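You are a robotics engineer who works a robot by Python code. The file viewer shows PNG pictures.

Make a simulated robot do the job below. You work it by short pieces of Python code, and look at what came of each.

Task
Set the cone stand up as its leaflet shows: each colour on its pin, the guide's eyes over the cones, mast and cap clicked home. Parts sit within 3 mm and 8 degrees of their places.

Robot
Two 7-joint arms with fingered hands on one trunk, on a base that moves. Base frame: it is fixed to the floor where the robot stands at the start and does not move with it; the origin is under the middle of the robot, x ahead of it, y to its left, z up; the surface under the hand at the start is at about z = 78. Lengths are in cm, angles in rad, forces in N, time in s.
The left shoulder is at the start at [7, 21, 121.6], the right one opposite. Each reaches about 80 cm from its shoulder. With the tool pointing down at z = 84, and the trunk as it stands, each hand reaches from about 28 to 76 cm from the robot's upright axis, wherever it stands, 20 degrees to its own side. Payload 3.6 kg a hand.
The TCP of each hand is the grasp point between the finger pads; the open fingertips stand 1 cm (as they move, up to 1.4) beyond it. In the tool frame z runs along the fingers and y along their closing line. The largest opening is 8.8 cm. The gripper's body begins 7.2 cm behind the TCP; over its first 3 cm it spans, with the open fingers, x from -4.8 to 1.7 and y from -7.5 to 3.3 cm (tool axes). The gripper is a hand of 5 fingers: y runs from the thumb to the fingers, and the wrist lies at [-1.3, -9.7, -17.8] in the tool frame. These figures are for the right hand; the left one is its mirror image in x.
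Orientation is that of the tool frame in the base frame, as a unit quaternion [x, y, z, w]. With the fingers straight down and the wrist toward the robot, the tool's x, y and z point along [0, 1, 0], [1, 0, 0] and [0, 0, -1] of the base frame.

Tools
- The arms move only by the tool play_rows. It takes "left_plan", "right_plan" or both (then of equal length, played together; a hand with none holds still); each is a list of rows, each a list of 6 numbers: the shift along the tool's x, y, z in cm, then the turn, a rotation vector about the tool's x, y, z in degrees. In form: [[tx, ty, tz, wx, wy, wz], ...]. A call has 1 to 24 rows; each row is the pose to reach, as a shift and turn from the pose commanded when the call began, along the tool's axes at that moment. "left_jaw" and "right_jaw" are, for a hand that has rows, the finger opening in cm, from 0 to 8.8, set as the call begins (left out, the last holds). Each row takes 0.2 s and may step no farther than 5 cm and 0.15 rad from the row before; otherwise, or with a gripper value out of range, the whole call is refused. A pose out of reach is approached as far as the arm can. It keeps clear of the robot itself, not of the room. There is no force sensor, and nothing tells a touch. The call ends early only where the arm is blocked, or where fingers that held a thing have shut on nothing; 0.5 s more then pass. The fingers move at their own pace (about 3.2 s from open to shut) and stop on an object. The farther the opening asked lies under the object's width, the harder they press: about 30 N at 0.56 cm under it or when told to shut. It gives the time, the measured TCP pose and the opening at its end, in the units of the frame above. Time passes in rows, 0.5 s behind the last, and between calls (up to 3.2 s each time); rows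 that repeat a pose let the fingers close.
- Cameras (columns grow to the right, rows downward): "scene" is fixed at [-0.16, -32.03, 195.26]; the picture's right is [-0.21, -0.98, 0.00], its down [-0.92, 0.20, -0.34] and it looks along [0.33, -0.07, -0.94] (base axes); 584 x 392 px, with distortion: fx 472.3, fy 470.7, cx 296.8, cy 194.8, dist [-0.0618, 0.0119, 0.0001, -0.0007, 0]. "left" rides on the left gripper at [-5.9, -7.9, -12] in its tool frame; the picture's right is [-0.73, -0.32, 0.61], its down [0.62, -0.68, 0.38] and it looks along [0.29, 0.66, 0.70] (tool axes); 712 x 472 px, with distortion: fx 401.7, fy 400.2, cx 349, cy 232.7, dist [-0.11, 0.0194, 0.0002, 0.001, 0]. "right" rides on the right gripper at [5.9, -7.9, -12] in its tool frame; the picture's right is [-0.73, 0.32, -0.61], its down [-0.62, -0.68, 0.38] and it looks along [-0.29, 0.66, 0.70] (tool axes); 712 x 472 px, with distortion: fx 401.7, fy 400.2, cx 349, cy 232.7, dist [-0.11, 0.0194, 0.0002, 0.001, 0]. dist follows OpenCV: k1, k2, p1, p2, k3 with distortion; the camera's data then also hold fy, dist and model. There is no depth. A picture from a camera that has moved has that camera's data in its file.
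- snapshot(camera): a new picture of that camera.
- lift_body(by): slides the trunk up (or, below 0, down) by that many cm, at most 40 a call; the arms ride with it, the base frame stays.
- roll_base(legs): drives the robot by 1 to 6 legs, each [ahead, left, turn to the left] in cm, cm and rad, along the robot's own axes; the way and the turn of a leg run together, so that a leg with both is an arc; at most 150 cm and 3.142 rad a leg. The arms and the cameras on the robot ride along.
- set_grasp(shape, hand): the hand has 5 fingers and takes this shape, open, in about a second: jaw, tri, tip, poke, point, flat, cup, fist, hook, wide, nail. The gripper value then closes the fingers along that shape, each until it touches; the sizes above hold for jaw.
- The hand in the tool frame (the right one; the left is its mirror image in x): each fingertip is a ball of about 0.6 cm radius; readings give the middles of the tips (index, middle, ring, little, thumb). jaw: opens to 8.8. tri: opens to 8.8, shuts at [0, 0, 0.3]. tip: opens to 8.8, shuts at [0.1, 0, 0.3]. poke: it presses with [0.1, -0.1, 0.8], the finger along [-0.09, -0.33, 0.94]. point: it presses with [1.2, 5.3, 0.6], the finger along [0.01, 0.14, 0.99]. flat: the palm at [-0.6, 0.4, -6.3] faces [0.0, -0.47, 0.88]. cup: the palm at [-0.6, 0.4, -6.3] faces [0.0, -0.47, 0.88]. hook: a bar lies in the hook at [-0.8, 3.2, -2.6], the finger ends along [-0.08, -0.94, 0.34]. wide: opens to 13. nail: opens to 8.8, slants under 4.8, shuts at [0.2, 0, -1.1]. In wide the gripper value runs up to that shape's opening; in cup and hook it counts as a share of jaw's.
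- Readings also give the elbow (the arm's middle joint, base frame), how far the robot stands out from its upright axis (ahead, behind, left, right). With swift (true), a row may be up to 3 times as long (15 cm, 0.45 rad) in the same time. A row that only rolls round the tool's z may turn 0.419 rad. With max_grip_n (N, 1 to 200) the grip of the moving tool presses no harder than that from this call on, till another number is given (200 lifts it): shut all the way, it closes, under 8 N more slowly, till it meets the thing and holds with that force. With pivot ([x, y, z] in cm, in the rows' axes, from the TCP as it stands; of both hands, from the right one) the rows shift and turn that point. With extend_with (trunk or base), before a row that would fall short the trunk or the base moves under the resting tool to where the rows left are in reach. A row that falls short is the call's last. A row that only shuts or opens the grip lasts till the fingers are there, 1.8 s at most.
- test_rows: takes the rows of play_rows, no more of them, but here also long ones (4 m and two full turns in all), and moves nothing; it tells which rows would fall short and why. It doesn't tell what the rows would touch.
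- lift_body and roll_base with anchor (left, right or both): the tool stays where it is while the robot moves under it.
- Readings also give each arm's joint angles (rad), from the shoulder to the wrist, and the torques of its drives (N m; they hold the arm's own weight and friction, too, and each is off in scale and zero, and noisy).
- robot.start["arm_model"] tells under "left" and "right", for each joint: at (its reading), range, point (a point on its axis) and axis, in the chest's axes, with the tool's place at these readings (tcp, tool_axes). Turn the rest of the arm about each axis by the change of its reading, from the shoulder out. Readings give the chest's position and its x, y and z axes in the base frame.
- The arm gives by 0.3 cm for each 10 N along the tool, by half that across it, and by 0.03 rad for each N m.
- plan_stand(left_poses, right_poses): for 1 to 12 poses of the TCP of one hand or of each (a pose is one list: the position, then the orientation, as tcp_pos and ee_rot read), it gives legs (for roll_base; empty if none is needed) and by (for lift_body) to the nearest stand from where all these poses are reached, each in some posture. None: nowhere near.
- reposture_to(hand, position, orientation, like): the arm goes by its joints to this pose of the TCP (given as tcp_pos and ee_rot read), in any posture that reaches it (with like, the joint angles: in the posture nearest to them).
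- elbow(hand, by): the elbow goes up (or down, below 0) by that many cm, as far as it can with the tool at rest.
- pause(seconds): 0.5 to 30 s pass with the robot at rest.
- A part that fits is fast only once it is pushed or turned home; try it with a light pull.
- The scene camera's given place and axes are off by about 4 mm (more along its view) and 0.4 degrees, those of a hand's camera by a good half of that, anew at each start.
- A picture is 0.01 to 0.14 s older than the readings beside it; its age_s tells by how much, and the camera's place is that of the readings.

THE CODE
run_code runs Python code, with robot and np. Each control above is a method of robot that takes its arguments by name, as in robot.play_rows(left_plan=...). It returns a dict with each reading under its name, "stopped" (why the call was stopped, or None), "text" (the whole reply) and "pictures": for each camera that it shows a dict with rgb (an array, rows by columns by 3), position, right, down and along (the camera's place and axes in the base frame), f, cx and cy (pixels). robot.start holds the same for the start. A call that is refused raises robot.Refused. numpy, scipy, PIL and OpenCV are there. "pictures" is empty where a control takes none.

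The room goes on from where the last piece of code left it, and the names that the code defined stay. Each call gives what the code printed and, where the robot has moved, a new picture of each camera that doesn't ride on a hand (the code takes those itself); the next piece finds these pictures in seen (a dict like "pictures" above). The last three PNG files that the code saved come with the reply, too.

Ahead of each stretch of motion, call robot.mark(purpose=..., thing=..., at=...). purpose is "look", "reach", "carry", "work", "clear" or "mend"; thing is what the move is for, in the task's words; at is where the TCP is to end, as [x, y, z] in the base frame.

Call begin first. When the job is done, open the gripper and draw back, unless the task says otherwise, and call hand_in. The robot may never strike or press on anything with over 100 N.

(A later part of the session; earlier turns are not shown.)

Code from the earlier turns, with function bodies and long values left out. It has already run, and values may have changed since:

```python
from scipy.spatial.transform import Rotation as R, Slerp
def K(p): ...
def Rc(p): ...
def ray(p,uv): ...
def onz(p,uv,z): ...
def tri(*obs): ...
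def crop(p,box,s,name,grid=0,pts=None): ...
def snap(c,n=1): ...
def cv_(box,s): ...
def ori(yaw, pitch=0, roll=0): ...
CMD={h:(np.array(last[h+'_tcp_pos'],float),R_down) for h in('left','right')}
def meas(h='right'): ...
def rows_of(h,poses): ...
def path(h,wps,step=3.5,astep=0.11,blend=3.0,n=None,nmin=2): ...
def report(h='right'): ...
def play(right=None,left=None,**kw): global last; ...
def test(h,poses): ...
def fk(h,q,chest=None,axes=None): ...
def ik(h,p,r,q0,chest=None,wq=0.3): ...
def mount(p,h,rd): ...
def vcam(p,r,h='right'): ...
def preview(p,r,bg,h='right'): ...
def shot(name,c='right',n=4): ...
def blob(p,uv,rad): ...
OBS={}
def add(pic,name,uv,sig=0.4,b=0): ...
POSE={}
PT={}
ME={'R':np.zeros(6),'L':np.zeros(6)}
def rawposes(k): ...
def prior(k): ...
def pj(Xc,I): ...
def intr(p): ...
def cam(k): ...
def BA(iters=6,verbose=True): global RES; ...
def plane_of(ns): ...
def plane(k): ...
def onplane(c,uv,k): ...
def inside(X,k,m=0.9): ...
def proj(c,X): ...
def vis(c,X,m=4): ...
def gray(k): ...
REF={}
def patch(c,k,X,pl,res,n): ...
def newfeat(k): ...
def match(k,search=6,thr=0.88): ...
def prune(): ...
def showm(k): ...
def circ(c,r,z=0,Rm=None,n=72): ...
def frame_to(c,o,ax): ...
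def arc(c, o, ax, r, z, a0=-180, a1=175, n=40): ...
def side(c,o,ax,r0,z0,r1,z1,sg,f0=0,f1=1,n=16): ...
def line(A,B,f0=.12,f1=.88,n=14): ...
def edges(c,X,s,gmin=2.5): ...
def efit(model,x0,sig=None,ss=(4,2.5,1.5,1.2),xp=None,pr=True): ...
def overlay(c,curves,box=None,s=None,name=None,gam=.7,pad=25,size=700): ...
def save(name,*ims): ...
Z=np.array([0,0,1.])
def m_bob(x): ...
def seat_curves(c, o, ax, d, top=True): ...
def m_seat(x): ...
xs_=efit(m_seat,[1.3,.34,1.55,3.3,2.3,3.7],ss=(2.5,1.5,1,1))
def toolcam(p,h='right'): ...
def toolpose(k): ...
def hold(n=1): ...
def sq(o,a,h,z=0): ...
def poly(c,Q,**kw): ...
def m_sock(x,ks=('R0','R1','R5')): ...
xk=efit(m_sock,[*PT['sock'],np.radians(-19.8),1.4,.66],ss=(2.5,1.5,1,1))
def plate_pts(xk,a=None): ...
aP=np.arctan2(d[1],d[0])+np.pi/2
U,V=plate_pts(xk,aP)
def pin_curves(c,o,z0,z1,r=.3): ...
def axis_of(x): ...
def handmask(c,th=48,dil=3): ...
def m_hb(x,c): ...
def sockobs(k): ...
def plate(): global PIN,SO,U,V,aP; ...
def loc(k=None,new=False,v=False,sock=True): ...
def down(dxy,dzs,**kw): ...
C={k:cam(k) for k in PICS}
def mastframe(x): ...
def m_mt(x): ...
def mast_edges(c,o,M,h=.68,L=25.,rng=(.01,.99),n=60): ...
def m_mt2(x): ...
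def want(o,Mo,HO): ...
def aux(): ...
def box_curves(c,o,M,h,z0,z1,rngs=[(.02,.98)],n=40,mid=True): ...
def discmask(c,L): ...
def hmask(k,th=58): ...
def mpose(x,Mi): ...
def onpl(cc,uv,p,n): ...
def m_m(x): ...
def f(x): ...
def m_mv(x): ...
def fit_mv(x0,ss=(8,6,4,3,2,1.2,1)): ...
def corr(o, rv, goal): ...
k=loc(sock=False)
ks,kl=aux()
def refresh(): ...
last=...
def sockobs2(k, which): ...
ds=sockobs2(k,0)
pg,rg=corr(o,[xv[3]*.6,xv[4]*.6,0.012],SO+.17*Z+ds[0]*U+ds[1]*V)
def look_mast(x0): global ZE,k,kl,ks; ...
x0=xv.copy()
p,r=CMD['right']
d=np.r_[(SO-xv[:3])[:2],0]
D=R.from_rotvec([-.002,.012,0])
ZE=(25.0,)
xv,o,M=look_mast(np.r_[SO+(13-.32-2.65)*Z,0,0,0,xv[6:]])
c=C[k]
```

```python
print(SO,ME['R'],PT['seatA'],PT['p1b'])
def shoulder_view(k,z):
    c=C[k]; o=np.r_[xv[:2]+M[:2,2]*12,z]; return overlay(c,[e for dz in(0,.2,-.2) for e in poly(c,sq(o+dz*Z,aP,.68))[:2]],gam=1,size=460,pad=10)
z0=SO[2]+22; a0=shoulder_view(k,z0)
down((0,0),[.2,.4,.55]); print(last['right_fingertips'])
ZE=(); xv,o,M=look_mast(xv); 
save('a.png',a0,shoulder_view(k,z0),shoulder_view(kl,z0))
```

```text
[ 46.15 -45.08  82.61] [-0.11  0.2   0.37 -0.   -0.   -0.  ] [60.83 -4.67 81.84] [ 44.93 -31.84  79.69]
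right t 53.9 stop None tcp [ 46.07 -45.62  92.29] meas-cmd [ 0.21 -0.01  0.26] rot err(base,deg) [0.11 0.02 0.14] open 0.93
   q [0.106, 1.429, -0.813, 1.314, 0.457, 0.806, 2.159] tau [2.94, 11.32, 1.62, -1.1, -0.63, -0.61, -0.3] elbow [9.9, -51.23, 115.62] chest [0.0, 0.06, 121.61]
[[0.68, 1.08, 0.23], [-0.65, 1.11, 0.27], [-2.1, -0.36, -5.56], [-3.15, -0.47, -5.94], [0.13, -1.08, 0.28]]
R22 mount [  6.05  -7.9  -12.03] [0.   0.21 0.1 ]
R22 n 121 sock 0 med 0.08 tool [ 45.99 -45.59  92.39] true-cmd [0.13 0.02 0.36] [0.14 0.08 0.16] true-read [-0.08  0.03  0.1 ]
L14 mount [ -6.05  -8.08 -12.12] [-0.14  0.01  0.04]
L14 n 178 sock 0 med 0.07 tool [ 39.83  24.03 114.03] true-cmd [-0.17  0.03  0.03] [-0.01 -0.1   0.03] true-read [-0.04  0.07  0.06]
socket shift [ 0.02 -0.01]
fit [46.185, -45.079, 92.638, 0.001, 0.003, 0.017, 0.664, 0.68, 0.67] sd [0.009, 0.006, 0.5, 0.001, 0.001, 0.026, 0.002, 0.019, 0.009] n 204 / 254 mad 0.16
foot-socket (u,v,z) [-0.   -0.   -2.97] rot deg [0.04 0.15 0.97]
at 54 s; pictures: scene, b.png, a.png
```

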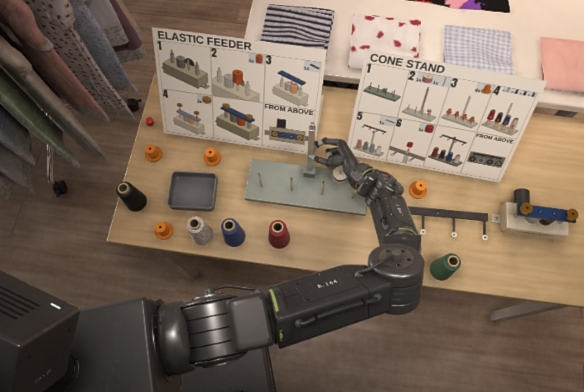

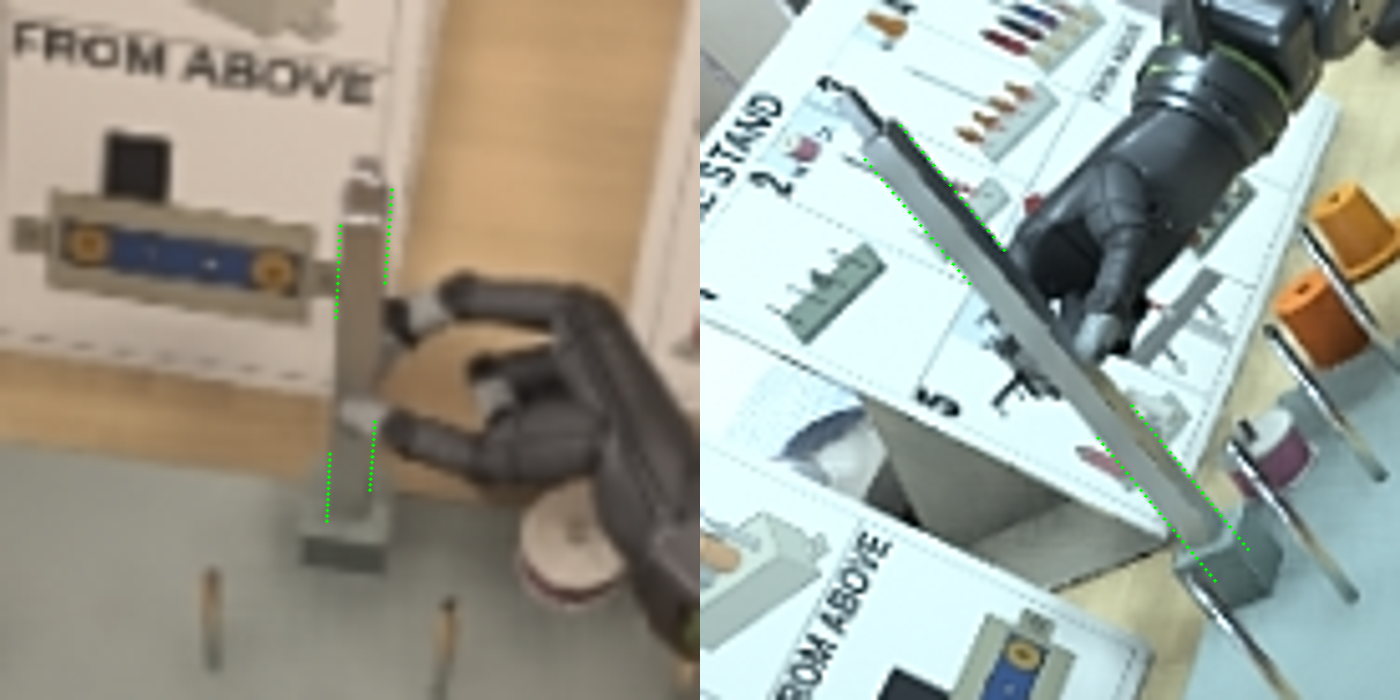

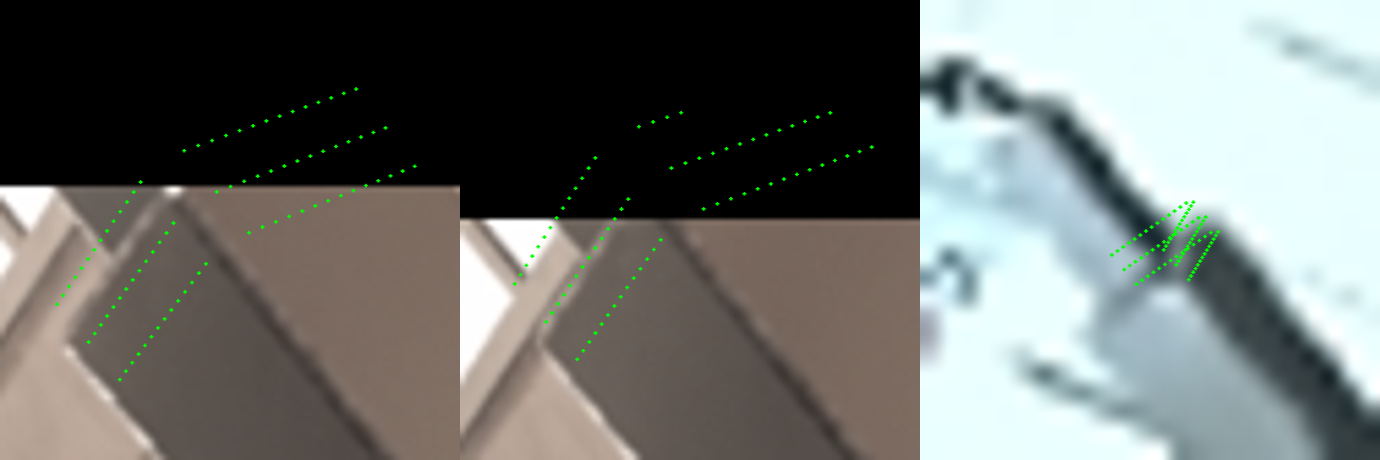

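```python
def force(tau0=None):
    q=np.array(last['right_joint angles']); t0,r0,_=fk('right',q); J=np.array([(fk('right',q+1e-4*np.eye(7)[i])[0]-t0)/1e-4/100 for i in range(7)])
    w=1/np.array([.6,.7,.4,.5,.12,.12,.06]); dt=np.array(last['right_joint torques'])-tau0
    return -np.linalg.lstsq(J*w[:,None],dt*w,rcond=None)[0]
tau0=np.array([5.85,13.7,4.7,-.9,.38,.68,-.08]); print(force(tau0))
down((0,0),[.1,.4,.7,1.0,1.0],max_grip_n=15); print(last['right_fingertips'],force(tau0))
xv,o,M=look_mast(xv); 
save('a.png',shoulder_view(k,z0),shoulder_view(kl,z0)); crop(C[k],(0,0,712,472),2,'b.png')
```

```text
[-1.57 -0.93  8.92]
right t 55.2 stop None tcp [ 45.74 -45.71  91.74] meas-cmd [-0.12 -0.1   0.71] rot err(base,deg) [ 0.11 -0.37  0.27] open 0.94
   q [0.113, 1.401, -0.815, 1.281, 0.44, 0.822, 2.161] tau [-1.51, 8.42, -1.69, -1.32, -1.63, -2.21, -0.58] elbow [10.11, -51.14, 114.47] chest [-0.02, 0.1, 121.63]
[[0.67, 1.16, 0.28], [-0.64, 1.09, 0.37], [-2.1, -0.36, -5.56], [-3.15, -0.47, -5.94], [0.6, -0.87, 0.24]] [-3.86 -1.5  19.37]
R23 mount [  6.03  -7.83 -11.81] [-0.14  0.19  0.02]
R23 n 120 sock 0 med 0.09 tool [ 45.89 -45.63  91.79] true-cmd [ 0.03 -0.01  0.76] [ 0.16 -0.35  0.23] true-read [0.15 0.08 0.05]
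L15 mount [ -6.08  -8.06 -12.02] [0.03 0.2  0.1 ]
L15 n 174 sock 0 med 0.06 tool [ 39.72  24.15 114.01] true-cmd [-0.28  0.15  0.01] [-0.07 -0.15  0.02] true-read [-0.07 -0.    0.01]
socket shift [ 0.03 -0.01]
fit [46.191, -45.07, 92.642, 0.0, 0.003, 0.026, 0.664, 0.681, 0.67] sd [0.009, 0.006, 0.5, 0.001, 0.001, 0.026, 0.002, 0.019, 0.009] n 207 / 254 mad 0.15
foot-socket (u,v,z) [-0.01 -0.   -2.96] rot deg [0.02 0.18 1.49]
at 55 s; pictures: scene, a.png, b.png
```

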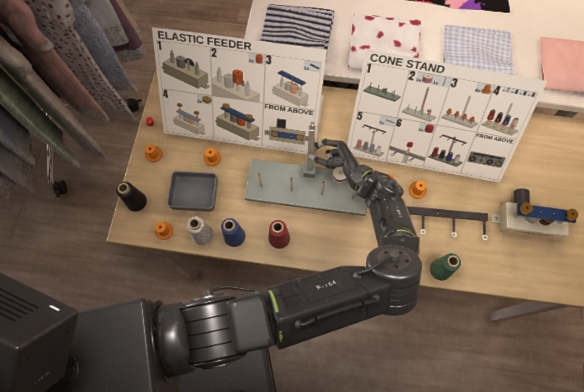

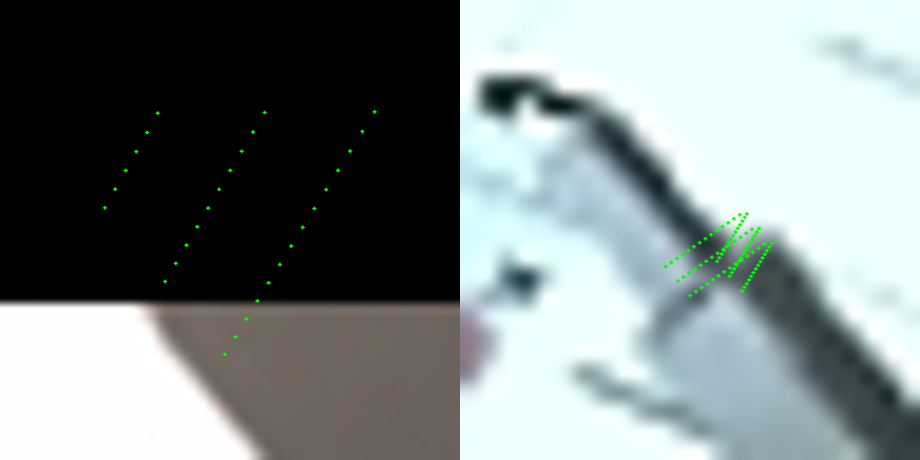

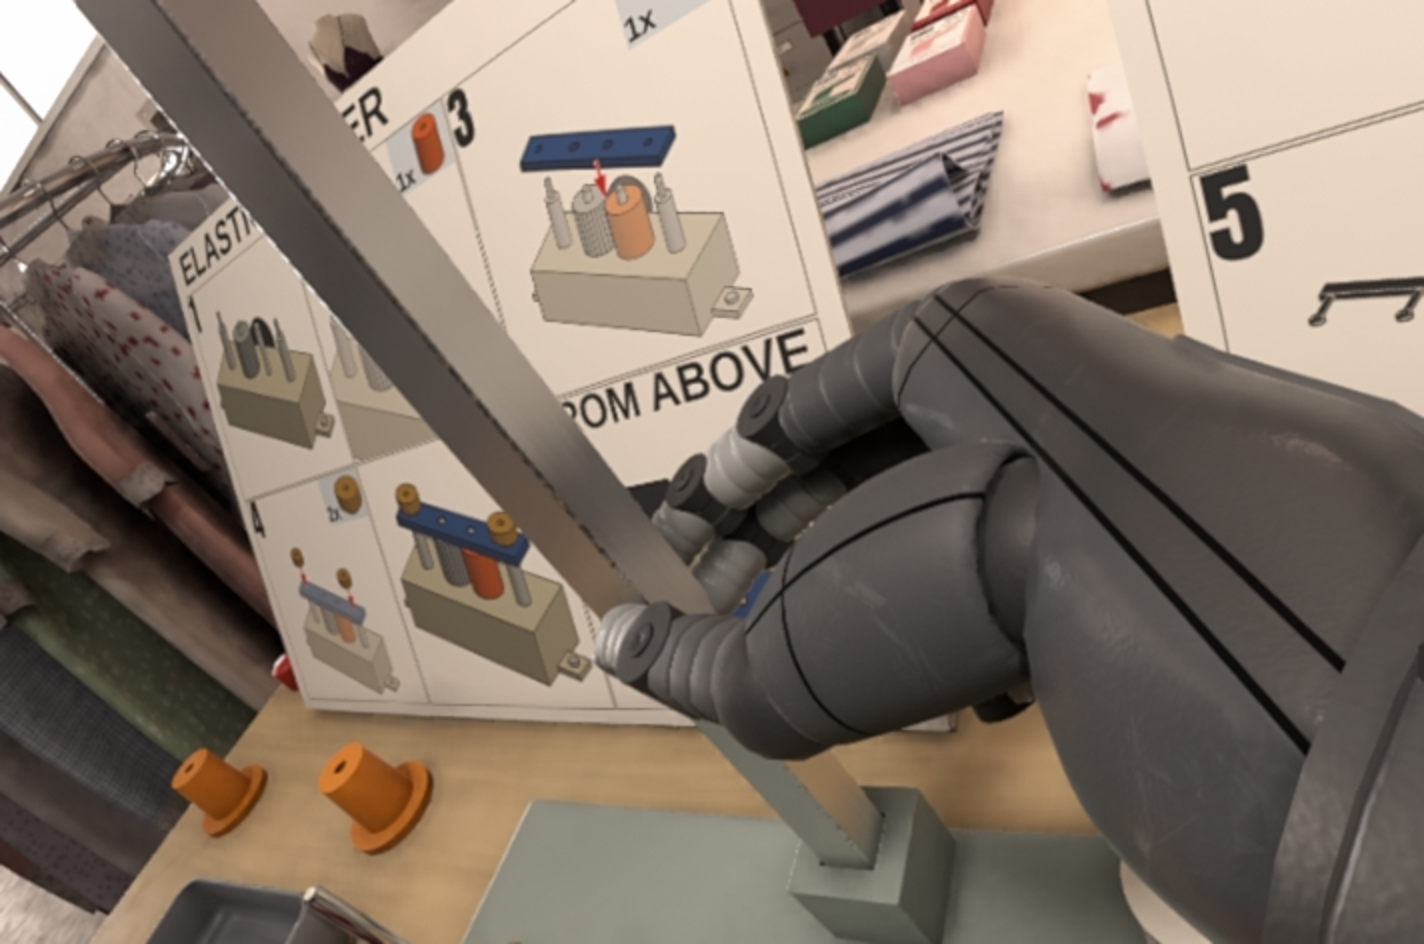

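```python
down((0,0),[-.5,-1.0,-1.4,-1.65],max_grip_n=10); print(last['right_fingertips'],force(tau0))
xv,o,M=look_mast(xv); 
save('a.png',shoulder_view(k,z0),shoulder_view(kl,z0))
```

```text
right t 56.5 stop None tcp [ 45.88 -45.64  92.47] meas-cmd [ 0.02 -0.03 -0.21] rot err(base,deg) [-0.05  0.41  0.21] open 0.84
   q [0.096, 1.449, -0.812, 1.335, 0.475, 0.798, 2.15] tau [8.44, 16.41, 7.87, -0.4, 1.53, 1.85, 0.13] elbow [9.71, -50.91, 115.81] chest [0.39, -0.23, 121.47]
[[0.7, 1.09, 0.28], [-0.84, 1.16, 0.43], [-2.1, -0.36, -5.56], [-3.15, -0.47, -5.94], [0.09, -1.07, 0.28]] [ 0.68  1.12 -8.73]
R24 mount [  5.99  -7.79 -11.9 ] [0.03 0.31 0.06]
R24 n 121 sock 0 med 0.08 tool [ 45.97 -45.62  92.52] true-cmd [ 0.11 -0.01 -0.16] [0.03 0.41 0.18] true-read [0.09 0.02 0.05]
L16 mount [ -6.    -7.94 -11.92] [-0.02  0.15  0.03]
L16 n 178 sock 0 med 0.06 tool [ 39.95  23.89 114.07] true-cmd [-0.05 -0.11  0.07] [ 0.08 -0.01  0.03] true-read [-0.01 -0.02 -0.04]
socket shift [ 0.02 -0.01]
fit [46.183, -45.075, 92.646, 0.001, 0.003, 0.027, 0.663, 0.685, 0.671] sd [0.009, 0.006, 0.5, 0.001, 0.001, 0.026, 0.002, 0.019, 0.009] n 201 / 254 mad 0.16
foot-socket (u,v,z) [-0.   -0.01 -2.96] rot deg [0.04 0.18 1.55]
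at 57 s; pictures: scene, b.png, a.png
```

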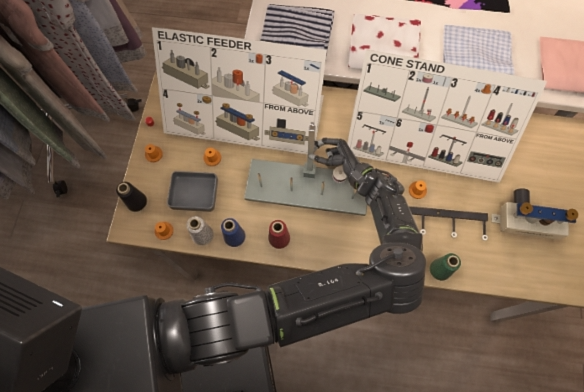

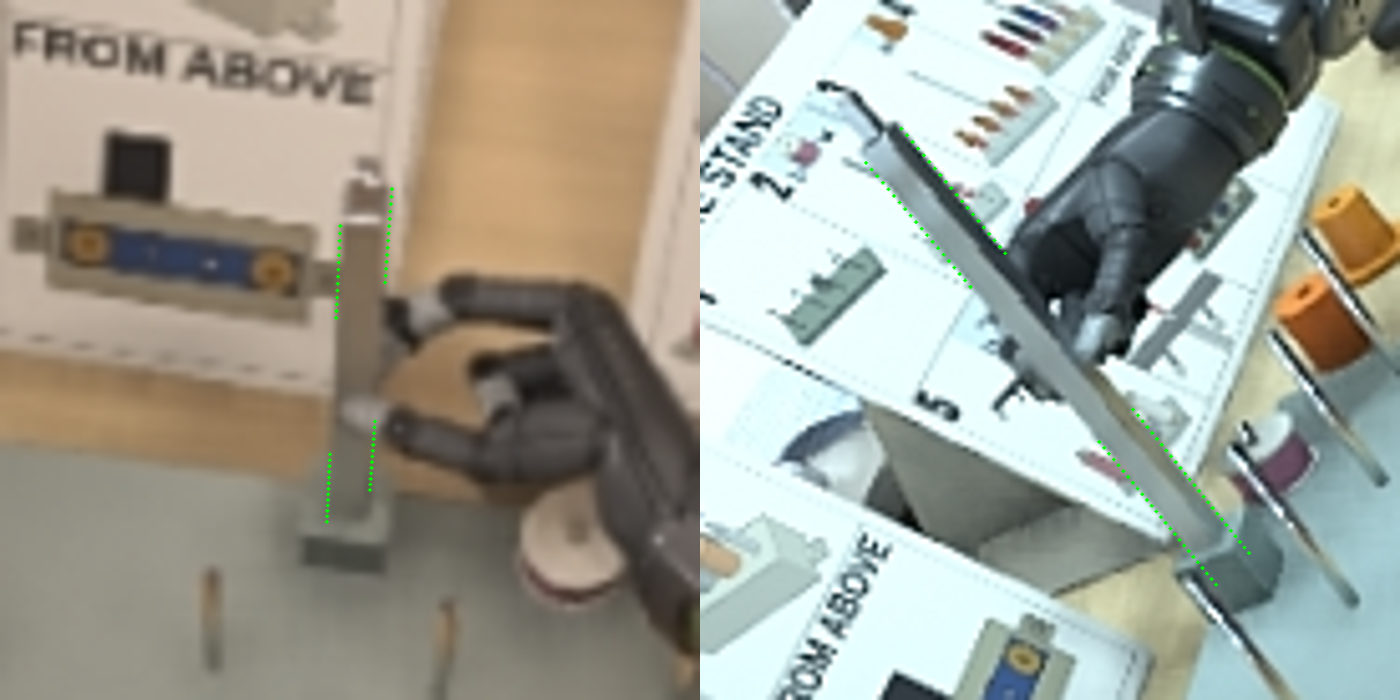

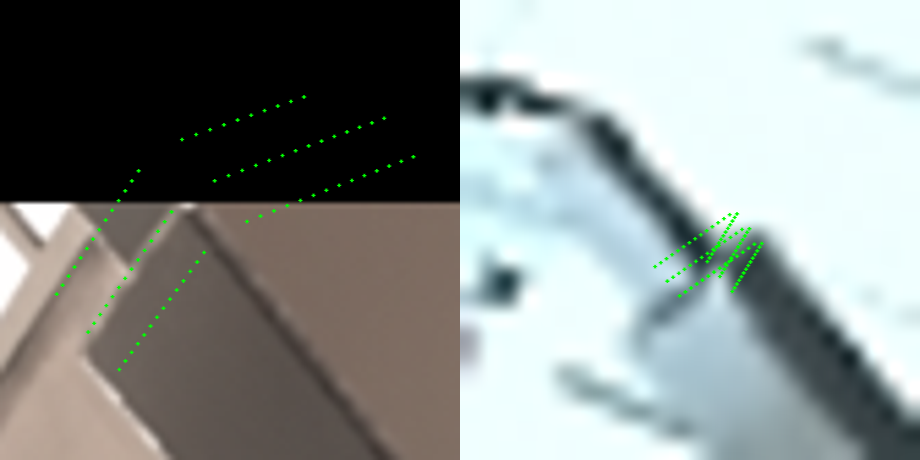

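```python
def drop(*kks):
    for kk in kks:
        if any(r[0]==kk for r in REF.values()): continue
        for key in [q for q in OBS if q[0]==kk]: del OBS[key]
drop('L6','L7','L8','L10','L11','L12','L13','L14','L15','R22','R23','R19','R20','R4')
for kk in list(POSE):
    if not any(q[0]==kk for q in OBS): POSE.pop(kk)
BA(4,True); plate(); print(SO,[PT['seat'+s] for s in 'ABCD'])
p,r=CMD['right']; robot.mark(purpose="clear",thing="mast",at=list(p+6*U))
play(right=[(p-.4*Z,r)]*2,right_jaw=4.8)
G=PT['seatD']-.85*Z
pr=path('right',[(p+5*U,r,.6),(G+[0,0,10]-5*U,ori(-24,0,12)),(G+[0,0,3.2],ori(-24),.8)],step=4,astep=.13,blend=2.5)
t_=robot.test_rows(right_plan=rows_of('right',pr))['text']; print(len(pr),t_)
if t_.startswith('every'):
    robot.mark(purpose="reach",thing="orange seat",at=list(G))
    play(right=pr); k=loc(sock=False,new=True); c=C[k]
    save('a.png',overlay(c,seat_curves(c,PT['seatD'],Z,xs_),(0,0,712,472),2,gam=1))
```

```text
L0 80 med 0.08 (array([ 0.07,  0.02, -0.01]), array([ 0.01, -0.05, -0.02])) (array([-0.01, -0.03, -0.02]), array([-0.04, -0.01,  0.05]))
L16 178 med 0.09 (array([ 0.07, -0.  ,  0.05]), array([-0.03, -0.05, -0.04])) (array([-0.03, -0.04, -0.04]), array([ 0.01, -0.11,  0.05]))
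L2 130 med 0.11 (array([-0.03,  0.06, -0.04]), array([0.02, 0.07, 0.06])) (array([-0.01,  0.06, -0.04]), array([ 0.  , -0.02,  0.02]))
L4 215 med 0.08 (array([-0.01, -0.1 ,  0.01]), array([-0.02, -0.  , -0.01])) (array([-0.  ,  0.12,  0.01]), array([ 0.06,  0.05, -0.03]))
L9 178 med 0.09 (array([-0.01, -0.12,  0.01]), array([-0.01,  0.01, -0.  ])) (array([0.  , 0.11, 0.01]), array([ 0.07,  0.06, -0.02]))
R0 188 med 0.07 (array([-0.04, -0.1 , -0.04]), array([-0.01,  0.02,  0.01])) (array([0.03, 0.13, 0.  ]), array([-0.17,  0.02,  0.03]))
R1 138 med 0.09 (array([-0.08, -0.  , -0.05]), array([ 0.02, -0.03, -0.03])) (array([-0.1 , -0.06,  0.01]), array([0.05, 0.01, 0.11]))
R10 22 med 0.05 (array([ 0.01,  0.02, -0.05]), array([-0.02,  0.08,  0.1 ])) (array([-0.01,  0.05,  0.08]), array([-0.04, -0.11, -0.02]))
R11 22 med 0.04 (array([-0.01,  0.01, -0.05]), array([-0.01,  0.07,  0.1 ])) (array([-0.01,  0.04,  0.07]), array([-0.03, -0.11, -0.07]))
R12 38 med 0.04 (array([-0.09,  0.03,  0.03]), array([-0.13,  0.04, -0.12])) (array([-0.02, -0.09, -0.  ]), array([ 0.01, -0.11, -0.02]))
R14 38 med 0.05 (array([-0.06, -0.  ,  0.02]), array([-0.06,  0.04, -0.05])) (array([ 0.04, -0.08, -0.03]), array([-0.06, -0.  , -0.06]))
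R15 25 med 0.05 (array([ 0.02, -0.02,  0.02]), array([ 0.01, -0.13,  0.19])) (array([0.11, 0.05, 0.09]), array([-0.05,  0.01,  0.02]))
R16 29 med 0.05 (array([-0.03, -0.13, -0.14]), array([ 0.1 ,  0.01, -0.01])) (array([0.07, 0.11, 0.07]), array([ 0.06,  0.05, -0.03]))
R17 117 med 0.07 (array([-0.01, -0.03,  0.05]), array([-0.06,  0.01,  0.06])) (array([-0.  ,  0.12,  0.01]), array([ 0.01,  0.01, -0.03]))
R18 109 med 0.06 (array([ 0.  , -0.04,  0.06]), array([-0.04, -0.01,  0.02])) (array([0.1 , 0.01, 0.  ]), array([-0.02,  0.04, -0.04]))
R2 40 med 0.10 (array([-0.1 , -0.08,  0.04]), array([-0.08,  0.02,  0.13])) (array([ 0.13, -0.04, -0.02]), array([ 0.05, -0.06, -0.02]))
R21 123 med 0.06 (array([-0.03, -0.05, -0.04]), array([0.07, 0.03, 0.05])) (array([-0.02,  0.05,  0.02]), array([ 0.06,  0.03, -0.09]))
R24 123 med 0.07 (array([-0.06, -0.08, -0.02]), array([-0.07, -0.01, -0.04])) (array([0.08, 0.  , 0.04]), array([ 0.09, -0.01, -0.01]))
R3 9 med 0.09 (array([ 0.11, -0.13, -0.03]), array([-0.1 ,  0.03,  0.01])) (array([-0.  ,  0.11,  0.05]), array([ 0.05,  0.01, -0.04]))
R5 37 med 0.08 (array([-0.01, -0.01, -0.07]), array([-0.02,  0.02,  0.07])) (array([-0.03,  0.07,  0.02]), array([ 0.06,  0.05, -0.07]))
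R6 28 med 0.06 (array([-0.05,  0.1 , -0.08]), array([ 0.07, -0.04,  0.07])) (array([0.16, 0.11, 0.06]), array([ 0.08,  0.03, -0.04]))
R7 25 med 0.08 (array([-0.1 , -0.05, -0.01]), array([-0.01, -0.01,  0.04])) (array([-0.06, -0.12, -0.01]), array([ 0.07, -0.07, -0.07]))
R8 18 med 0.08 (array([-0.05,  0.  , -0.07]), array([ 0.08, -0.07,  0.02])) (array([0.09, 0.09, 0.07]), array([ 0.01,  0.09, -0.07]))
R9 47 med 0.08 (array([-0.08,  0.03, -0.03]), array([-0.01,  0.  ,  0.04])) (array([ 0.07, -0.07, -0.01]), array([ 0.06,  0.07, -0.09]))
S0 256 med 0.10 (array([-0.28, -0.15, -0.02]), array([ 0.07, -0.28,  0.15]))
ME {'R': (array([-0.12,  0.2 ,  0.37]), array([-0.02, -0.06, -0.06])), 'L': (array([ 0.04,  0.11, -0.04]), array([-0.11, -0.02, -0.05]))} sd [0.05 0.06 0.07] [0.07 0.07 0.04]
{'S': array([-0.06, -0.28, -0.27,  0.22,  0.28,  0.06,  0.02,  0.22]), 'L': array([-0.39, -0.15, -0.28, -0.35,  0.2 , -0.11,  0.09,  0.24]), 'R': array([ 0.41,  0.17, -0.19, -0.13, -0.39,  0.37,  0.17,  0.45])}
bad []
[ 46.16 -45.08  82.6 ] [array([60.84, -4.68, 81.83]), array([ 56.42, -20.33,  81.83]), array([38.52, -5.08, 81.83]), array([ 35.88, -72.28,  81.83])]
right t 57.5 stop None tcp [ 45.93 -45.74  92.35] meas-cmd [ 0.07 -0.13  0.07] rot err(base,deg) [-0.07  0.28  0.11] open 2.76
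   q [0.101, 1.436, -0.813, 1.319, 0.463, 0.803, 2.155] tau [4.93, 14.24, 4.5, -0.4, 0.41, 0.65, -0.14] elbow [9.89, -50.98, 115.82] chest [0.22, -0.03, 121.6]
15 every row is in reach
right fingertips at the last pose, as now bent (base frame): [[38.8, -72.8, 83.9], [38.2, -74.1, 83.8], [34.5, -74.0, 89.1], [34.1, -74.9, 89.7], [33.1, -71.1, 83.9]]
right t 61.3 stop None tcp [ 36.01 -72.24  84.2 ] meas-cmd [0.13 0.04 0.02] rot err(base,deg) [ 0.1   0.06 -0.08] open 4.88
   q [-0.134, 1.48, -0.506, 0.96, -0.831, 0.407, 2.541] tau [4.74, 15.79, 3.65, -1.91, 0.1, -0.42, -0.09] elbow [9.17, -51.53, 116.9] chest [0.2, -0.05, 121.6]
R25 mount [  5.91  -7.71 -12.2 ] [0.07 0.14 0.14]
R25 n 44 sock 0 med 0.11 tool [ 36.05 -72.3   84.29] true-cmd [ 0.17 -0.03  0.11] [ 0.16  0.12 -0.19] true-read [ 0.04 -0.06  0.09]
at 61 s; pictures: scene, a.png
```

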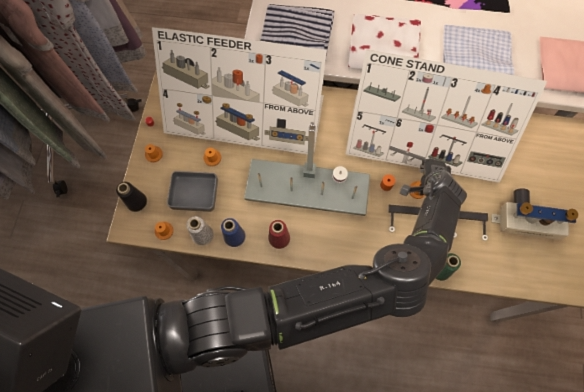

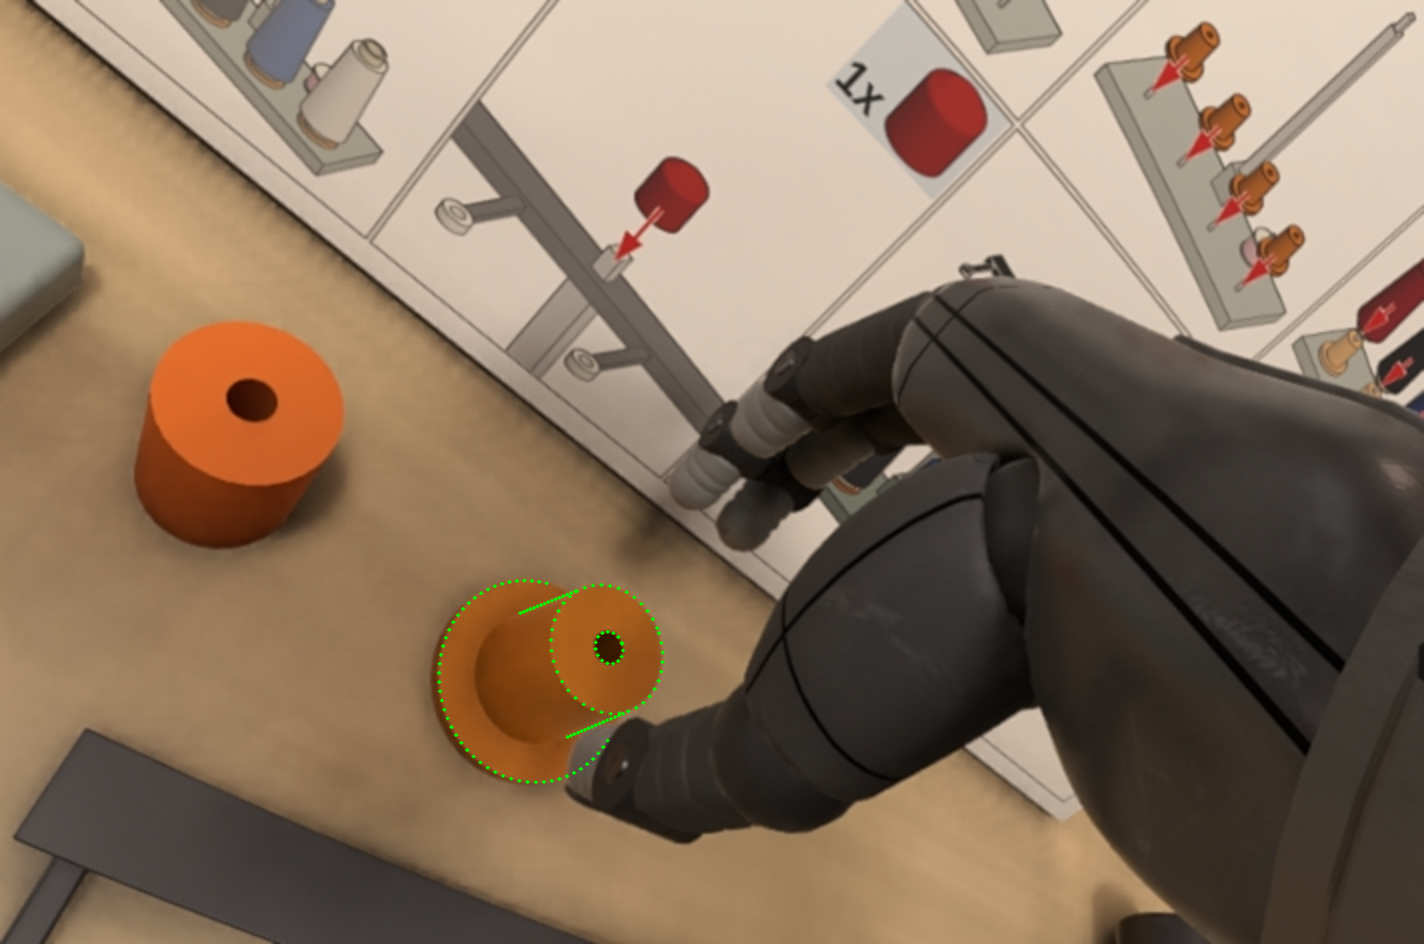

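```python
add(k,'seatD',tuple(proj(c,PT['seatD'])),.3,14); add(k,'roller',tuple(proj(c,PT['roller'])),.3,20); BA(4,False); plate(); C[k]=cam(k); kD=k
def go(wps,jaw=None,**kw):
    pr=path('right',wps,**kw); t_=robot.test_rows(right_plan=rows_of('right',pr))['text']
    if not t_.startswith('every'): raise RuntimeError(t_)
    print('rows',len(pr)); return play(right=pr,**({} if jaw is None else dict(right_jaw=jaw)))
off=toolpose(k)[0]-CMD['right'][0]; r=CMD['right'][1]; G=PT['seatD']-.85*Z+r.apply([0,.1,0])
go([(G-off,r)],step=1.4)
play(right=hold(1),right_jaw=0,max_grip_n=9); print(last['right_fingertips'])
T=PIN[4]+(2.95+.55)*Z+ori(-22).apply([0,.15,0])
robot.mark(purpose="carry",thing="orange seat",at=list(T-9*Z))
p=CMD['right'][0]
go([(p+6*Z,r,.7),(p+13.5*Z-3*U,r),(T+2.5*Z,ori(-22)),(T,ori(-22),.5)],step=3.5,blend=2)
k=loc(sock=False); c=C[k]; t,r=toolpose(k)
save('a.png',overlay(c,seat_curves(c,t+r.apply([0,-.15,-.85]),Z,xs_)+pin_curves(c,PIN[4],SO[2]-3,PIN[4][2]),(0,0,712,472),2,gam=1))
```

```text
rows 4
right t 62.7 stop None tcp [ 35.81 -72.4   80.91] meas-cmd [ 0.   -0.14  0.03] rot err(base,deg) [ 0.1   0.06 -0.08] open 4.88
   q [-0.01, 1.347, -0.524, 0.843, -0.942, 0.442, 2.501] tau [4.81, 15.78, 3.77, -1.57, 0.09, -0.27, -0.1] elbow [9.38, -50.53, 113.36] chest [0.19, -0.05, 121.6]
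right t 64.7 stop None tcp [ 35.83 -72.41  80.93] meas-cmd [ 0.02 -0.15  0.05] rot err(base,deg) [ 0.1   0.06 -0.08] open 1.8
   q [-0.01, 1.347, -0.524, 0.843, -0.942, 0.442, 2.503] tau [3.85, 16.32, 3.64, -1.34, 0.15, -0.27, -0.08] elbow [9.38, -50.53, 113.36] chest [0.19, -0.05, 121.6]
[[0.68, 1.55, 0.27], [-0.68, 1.38, 0.46], [-2.03, -0.62, -5.1], [-3.06, -0.69, -5.57], [0.03, -1.94, 0.33]]
rows 12
right t 67.6 stop None tcp [ 37.04 -54.57  91.71] meas-cmd [ 0.06 -0.03  0.16] rot err(base,deg) [-0.    0.41 -0.17] open 1.86
   q [-0.304, 2.128, -0.735, 1.92, -0.215, -0.232, 2.519] tau [5.29, 11.75, 2.69, -2.29, 0.03, -0.35, -0.1] elbow [13.29, -47.88, 134.96] chest [0.21, -0.03, 121.65]
R26 mount [  6.07  -7.91 -12.08] [-0.13  0.2  -0.09]
R26 n 31 sock 0 med 0.07 tool [ 37.08 -54.51  91.69] true-cmd [0.1  0.02 0.14] [-0.08  0.43 -0.09] true-read [ 0.04  0.06 -0.02]
at 68 s; pictures: scene, a.png
```

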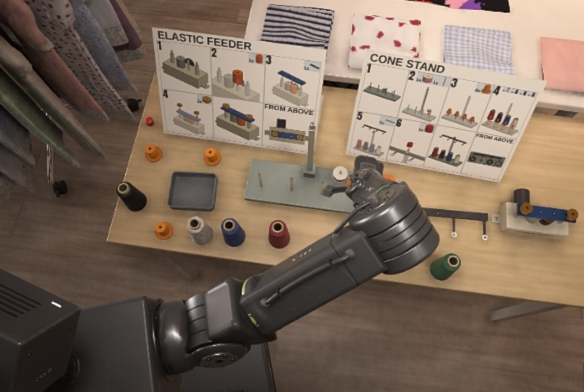

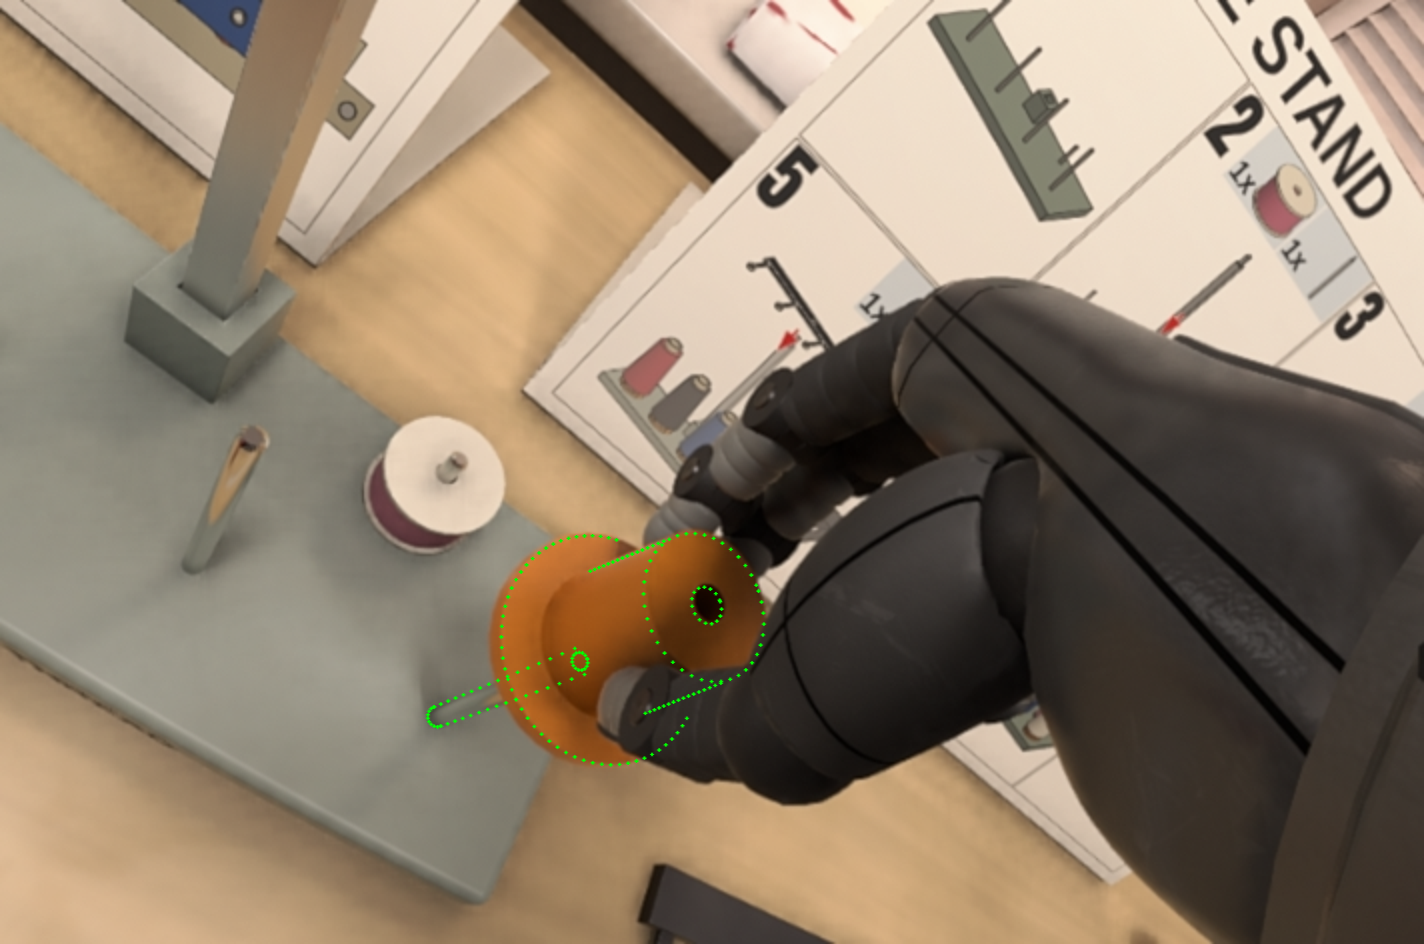

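```python
def seat_h(c,o,ax,d):
    # d: rtop, rhole, rbase, flange top depth, rflange, height
    return [(c,arc(c,o,ax,d[0],0,-185,-80,30)),(c,arc(c,o,ax,d[1],0,n=30)),(c,arc(c,o,ax,d[4],-d[5],-70,60,40)),(c,arc(c,o,ax,d[4],-d[3],-118,-88,10)),(c,arc(c,o,ax,d[2],-d[3],-70,25,20))]
for q in('R3','R2',kD): C[q]=cam(q)
def m_cal(x): return seat_h(C['R3'],PT['seatA'],Z,x)+seat_h(C['R2'],PT['seatA'],Z,x)+seat_h(C[kD],PT['seatD'],Z,x)
SD=efit(m_cal,xs_,ss=(2,1.5,1,1))
def mastobs(k):
    pass
def fit_seat(k,i,x0=None,ss=(4,2.5,1.5,1)):
    c=C[k]; t,r=toolpose(k)
    if x0 is None: x0=[*(t+r.apply([0,-.15,-.85])),0,0]
    x=efit(lambda x:seat_h(c,x[:3],axis_of(x),SD),x0,sig=[.5,.5,.3,.1,.1],ss=ss); b=x[:3]-3.8*axis_of(x)
    print('in tool',r.inv().apply(x[:3]-t),'tilt',np.degrees(x[3:5]),'pin - bore',PIN[i]-b)
    return x,b,overlay(c,seat_h(c,x[:3],axis_of(x),SD)+pin_curves(c,PIN[i],SO[2]-3,PIN[i][2]),gam=.8)
print(proj(C[k],PT['p3t'])*2,proj(C[k],PT['pst'])*2)
x,b,im=fit_seat(k,4); c=C[k]
save('a.png',im,overlay(c,pin_curves(c,PIN[3],SO[2]-3,PIN[3][2])+poly(c,sq(SO,aP,xk[4]))+pin_curves(c,PIN['s'],SO[2]-.8,PIN['s'][2])))
```

```text
fit [1.347, 0.344, 1.543, 3.291, 2.393, 3.774] sd [0.002, 0.002, 0.006, 0.015, 0.005, 0.014] n 359 / 390 mad 0.09
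[252.21 437.15] [458.15 460.05]
fit [36.95, -54.416, 92.667, 0.009, -0.015] sd [0.009, 0.013, 0.016, 0.002, 0.003] n 129 / 130 mad 0.09
in tool [ 0.04 -0.16 -0.98] tilt [ 0.5  -0.88] pin - bore [-0.07 -0.12 -0.82]
at 68 s; pictures: a.png
```

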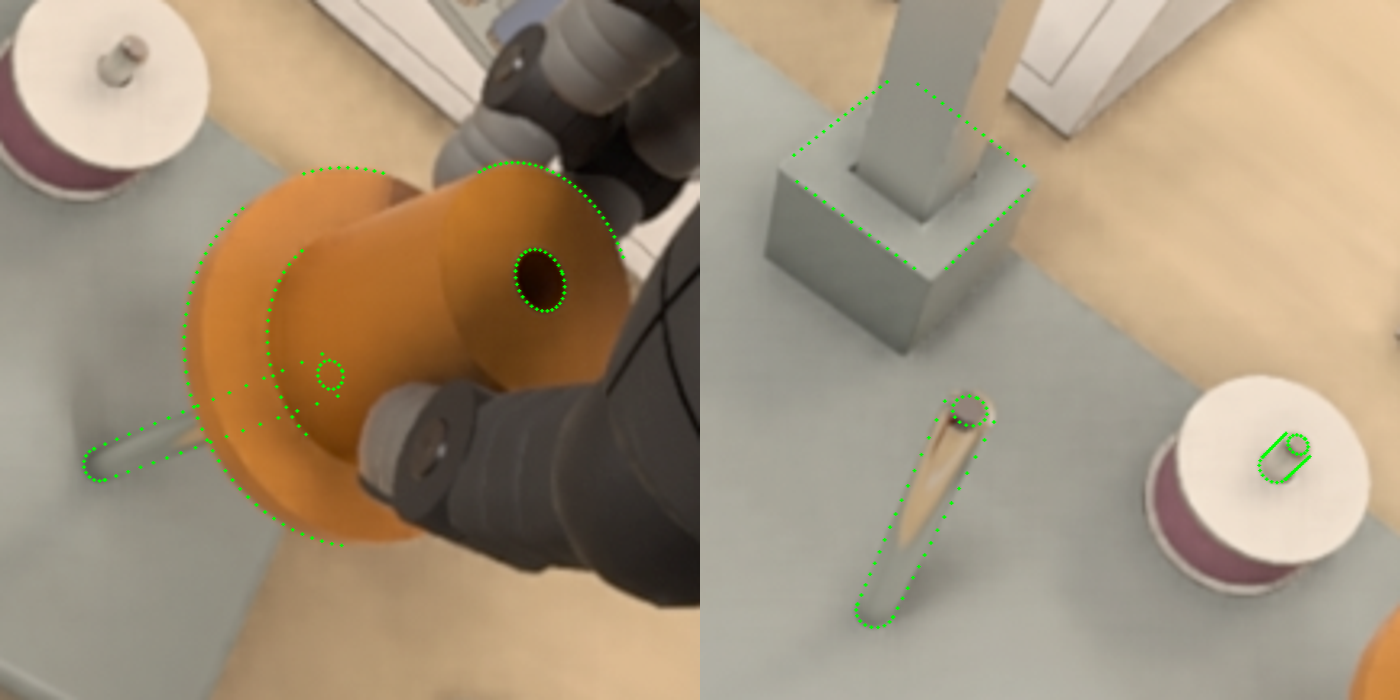

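```python
def start_on(x,b,goal,depth,n=7):
    rv=np.cross(Z,axis_of(x)); p0,r0=CMD['right']; pg,rg=corr(b,rv,goal); h=b[2]-goal[2]
    zs=[h*.6,min(h*.3,.22)]+list(np.linspace(0,-1,n-2)*np.linspace(.5,1,n-2)*depth)
    return play(right=[(pg+z*Z,rg) for z in zs])
tau0=np.array(last['right_joint torques'])
start_on(x,b,PIN[4],.9); print(force(tau0))
k=loc(sock=False); x,b,im=fit_seat(k,4); save('a.png',im)
```

```text
right t 69.5 stop None tcp [ 36.95 -54.46  89.82] meas-cmd [ 0.06  0.15 -0.01] rot err(base,deg) [ 0.09  0.24 -0.18] open 1.86
   q [-0.33, 2.07, -0.717, 1.908, -0.223, -0.281, 2.489] tau [5.29, 11.67, 2.76, -2.02, -0.05, -0.38, -0.1] elbow [13.59, -48.96, 133.35] chest [0.22, -0.05, 121.6]
[-0.4  -0.08  0.34]
R27 mount [  5.84  -7.86 -12.15] [-0.21  0.28 -0.13]
R27 n 29 sock 0 med 0.07 tool [ 36.99 -54.52  89.96] true-cmd [0.11 0.09 0.12] [ 0.08  0.07 -0.12] true-read [ 0.04 -0.06  0.14]
fit [36.855, -54.404, 90.933, -0.003, 0.002] sd [0.009, 0.013, 0.015, 0.002, 0.003] n 128 / 130 mad 0.09
in tool [ 0.05 -0.16 -0.98] tilt [-0.19  0.1 ] pin - bore [-0.02 -0.06  0.92]
at 69 s; pictures: scene, a.png
```

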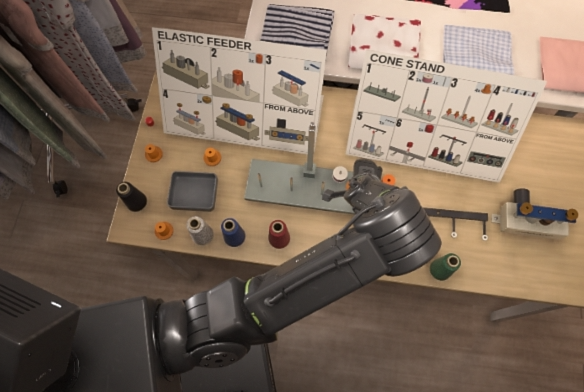

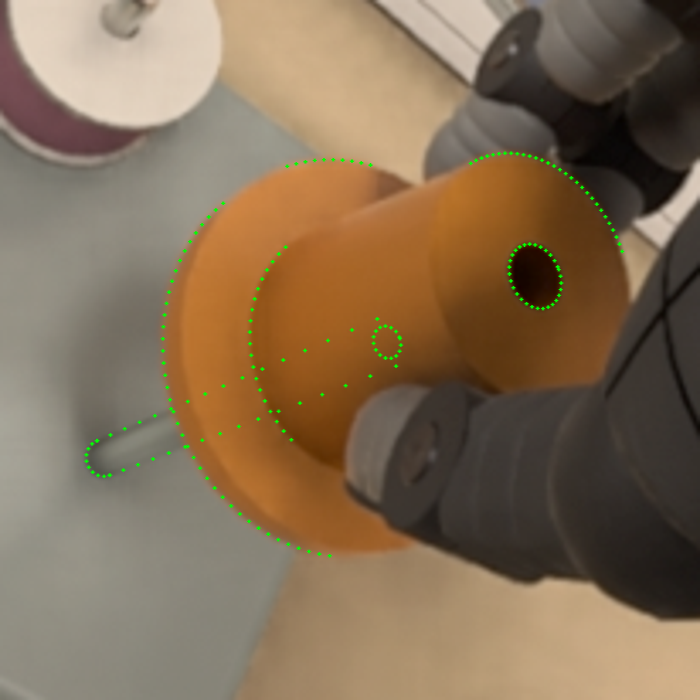

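```python
def slide(dz,dxy=(0,0),step=1.3):
    p,r=CMD['right']; return play(right=path('right',[(p+[dxy[0],dxy[1],-dz],r)],step=step))
slide(b[2]-(SO[2]-3)-.1,(-.01,-.03)); print(force(tau0))
k=loc(sock=False); x,b,im=fit_seat(k,4); print('gap',b[2]-SO[2]+3); crop(C[k],(0,0,712,472),2,'a.png')
```

```text
right t 71.5 stop None tcp [ 36.94 -54.71  82.4 ] meas-cmd [ 0.06 -0.07  0.  ] rot err(base,deg) [ 0.06  0.08 -0.02] open 1.86
   q [-0.646, 1.866, -0.442, 1.759, -0.251, -0.342, 2.407] tau [6.08, 10.06, 2.67, -1.23, 0.0, -0.31, -0.1] elbow [13.78, -50.95, 126.19] chest [0.13, 0.07, 121.56]
[-2.06 -0.44  3.31]
R28 mount [  6.1   -7.84 -12.19] [-0.08  0.22  0.01]
R28 n 19 sock 0 med 0.08 tool [ 36.97 -54.61  82.48] true-cmd [0.09 0.03 0.08] [ 0.09  0.05 -0.05] true-read [0.03 0.1  0.08]
fit [36.82, -54.472, 83.48, -0.003, 0.007] sd [0.013, 0.018, 0.02, 0.003, 0.004] n 108 / 130 mad 0.12
in tool [ 0.06 -0.18 -1.  ] tilt [-0.17  0.41] pin - bore [0.02 0.02 8.37]
gap 0.08123844323257856
at 72 s; pictures: scene, a.png
```

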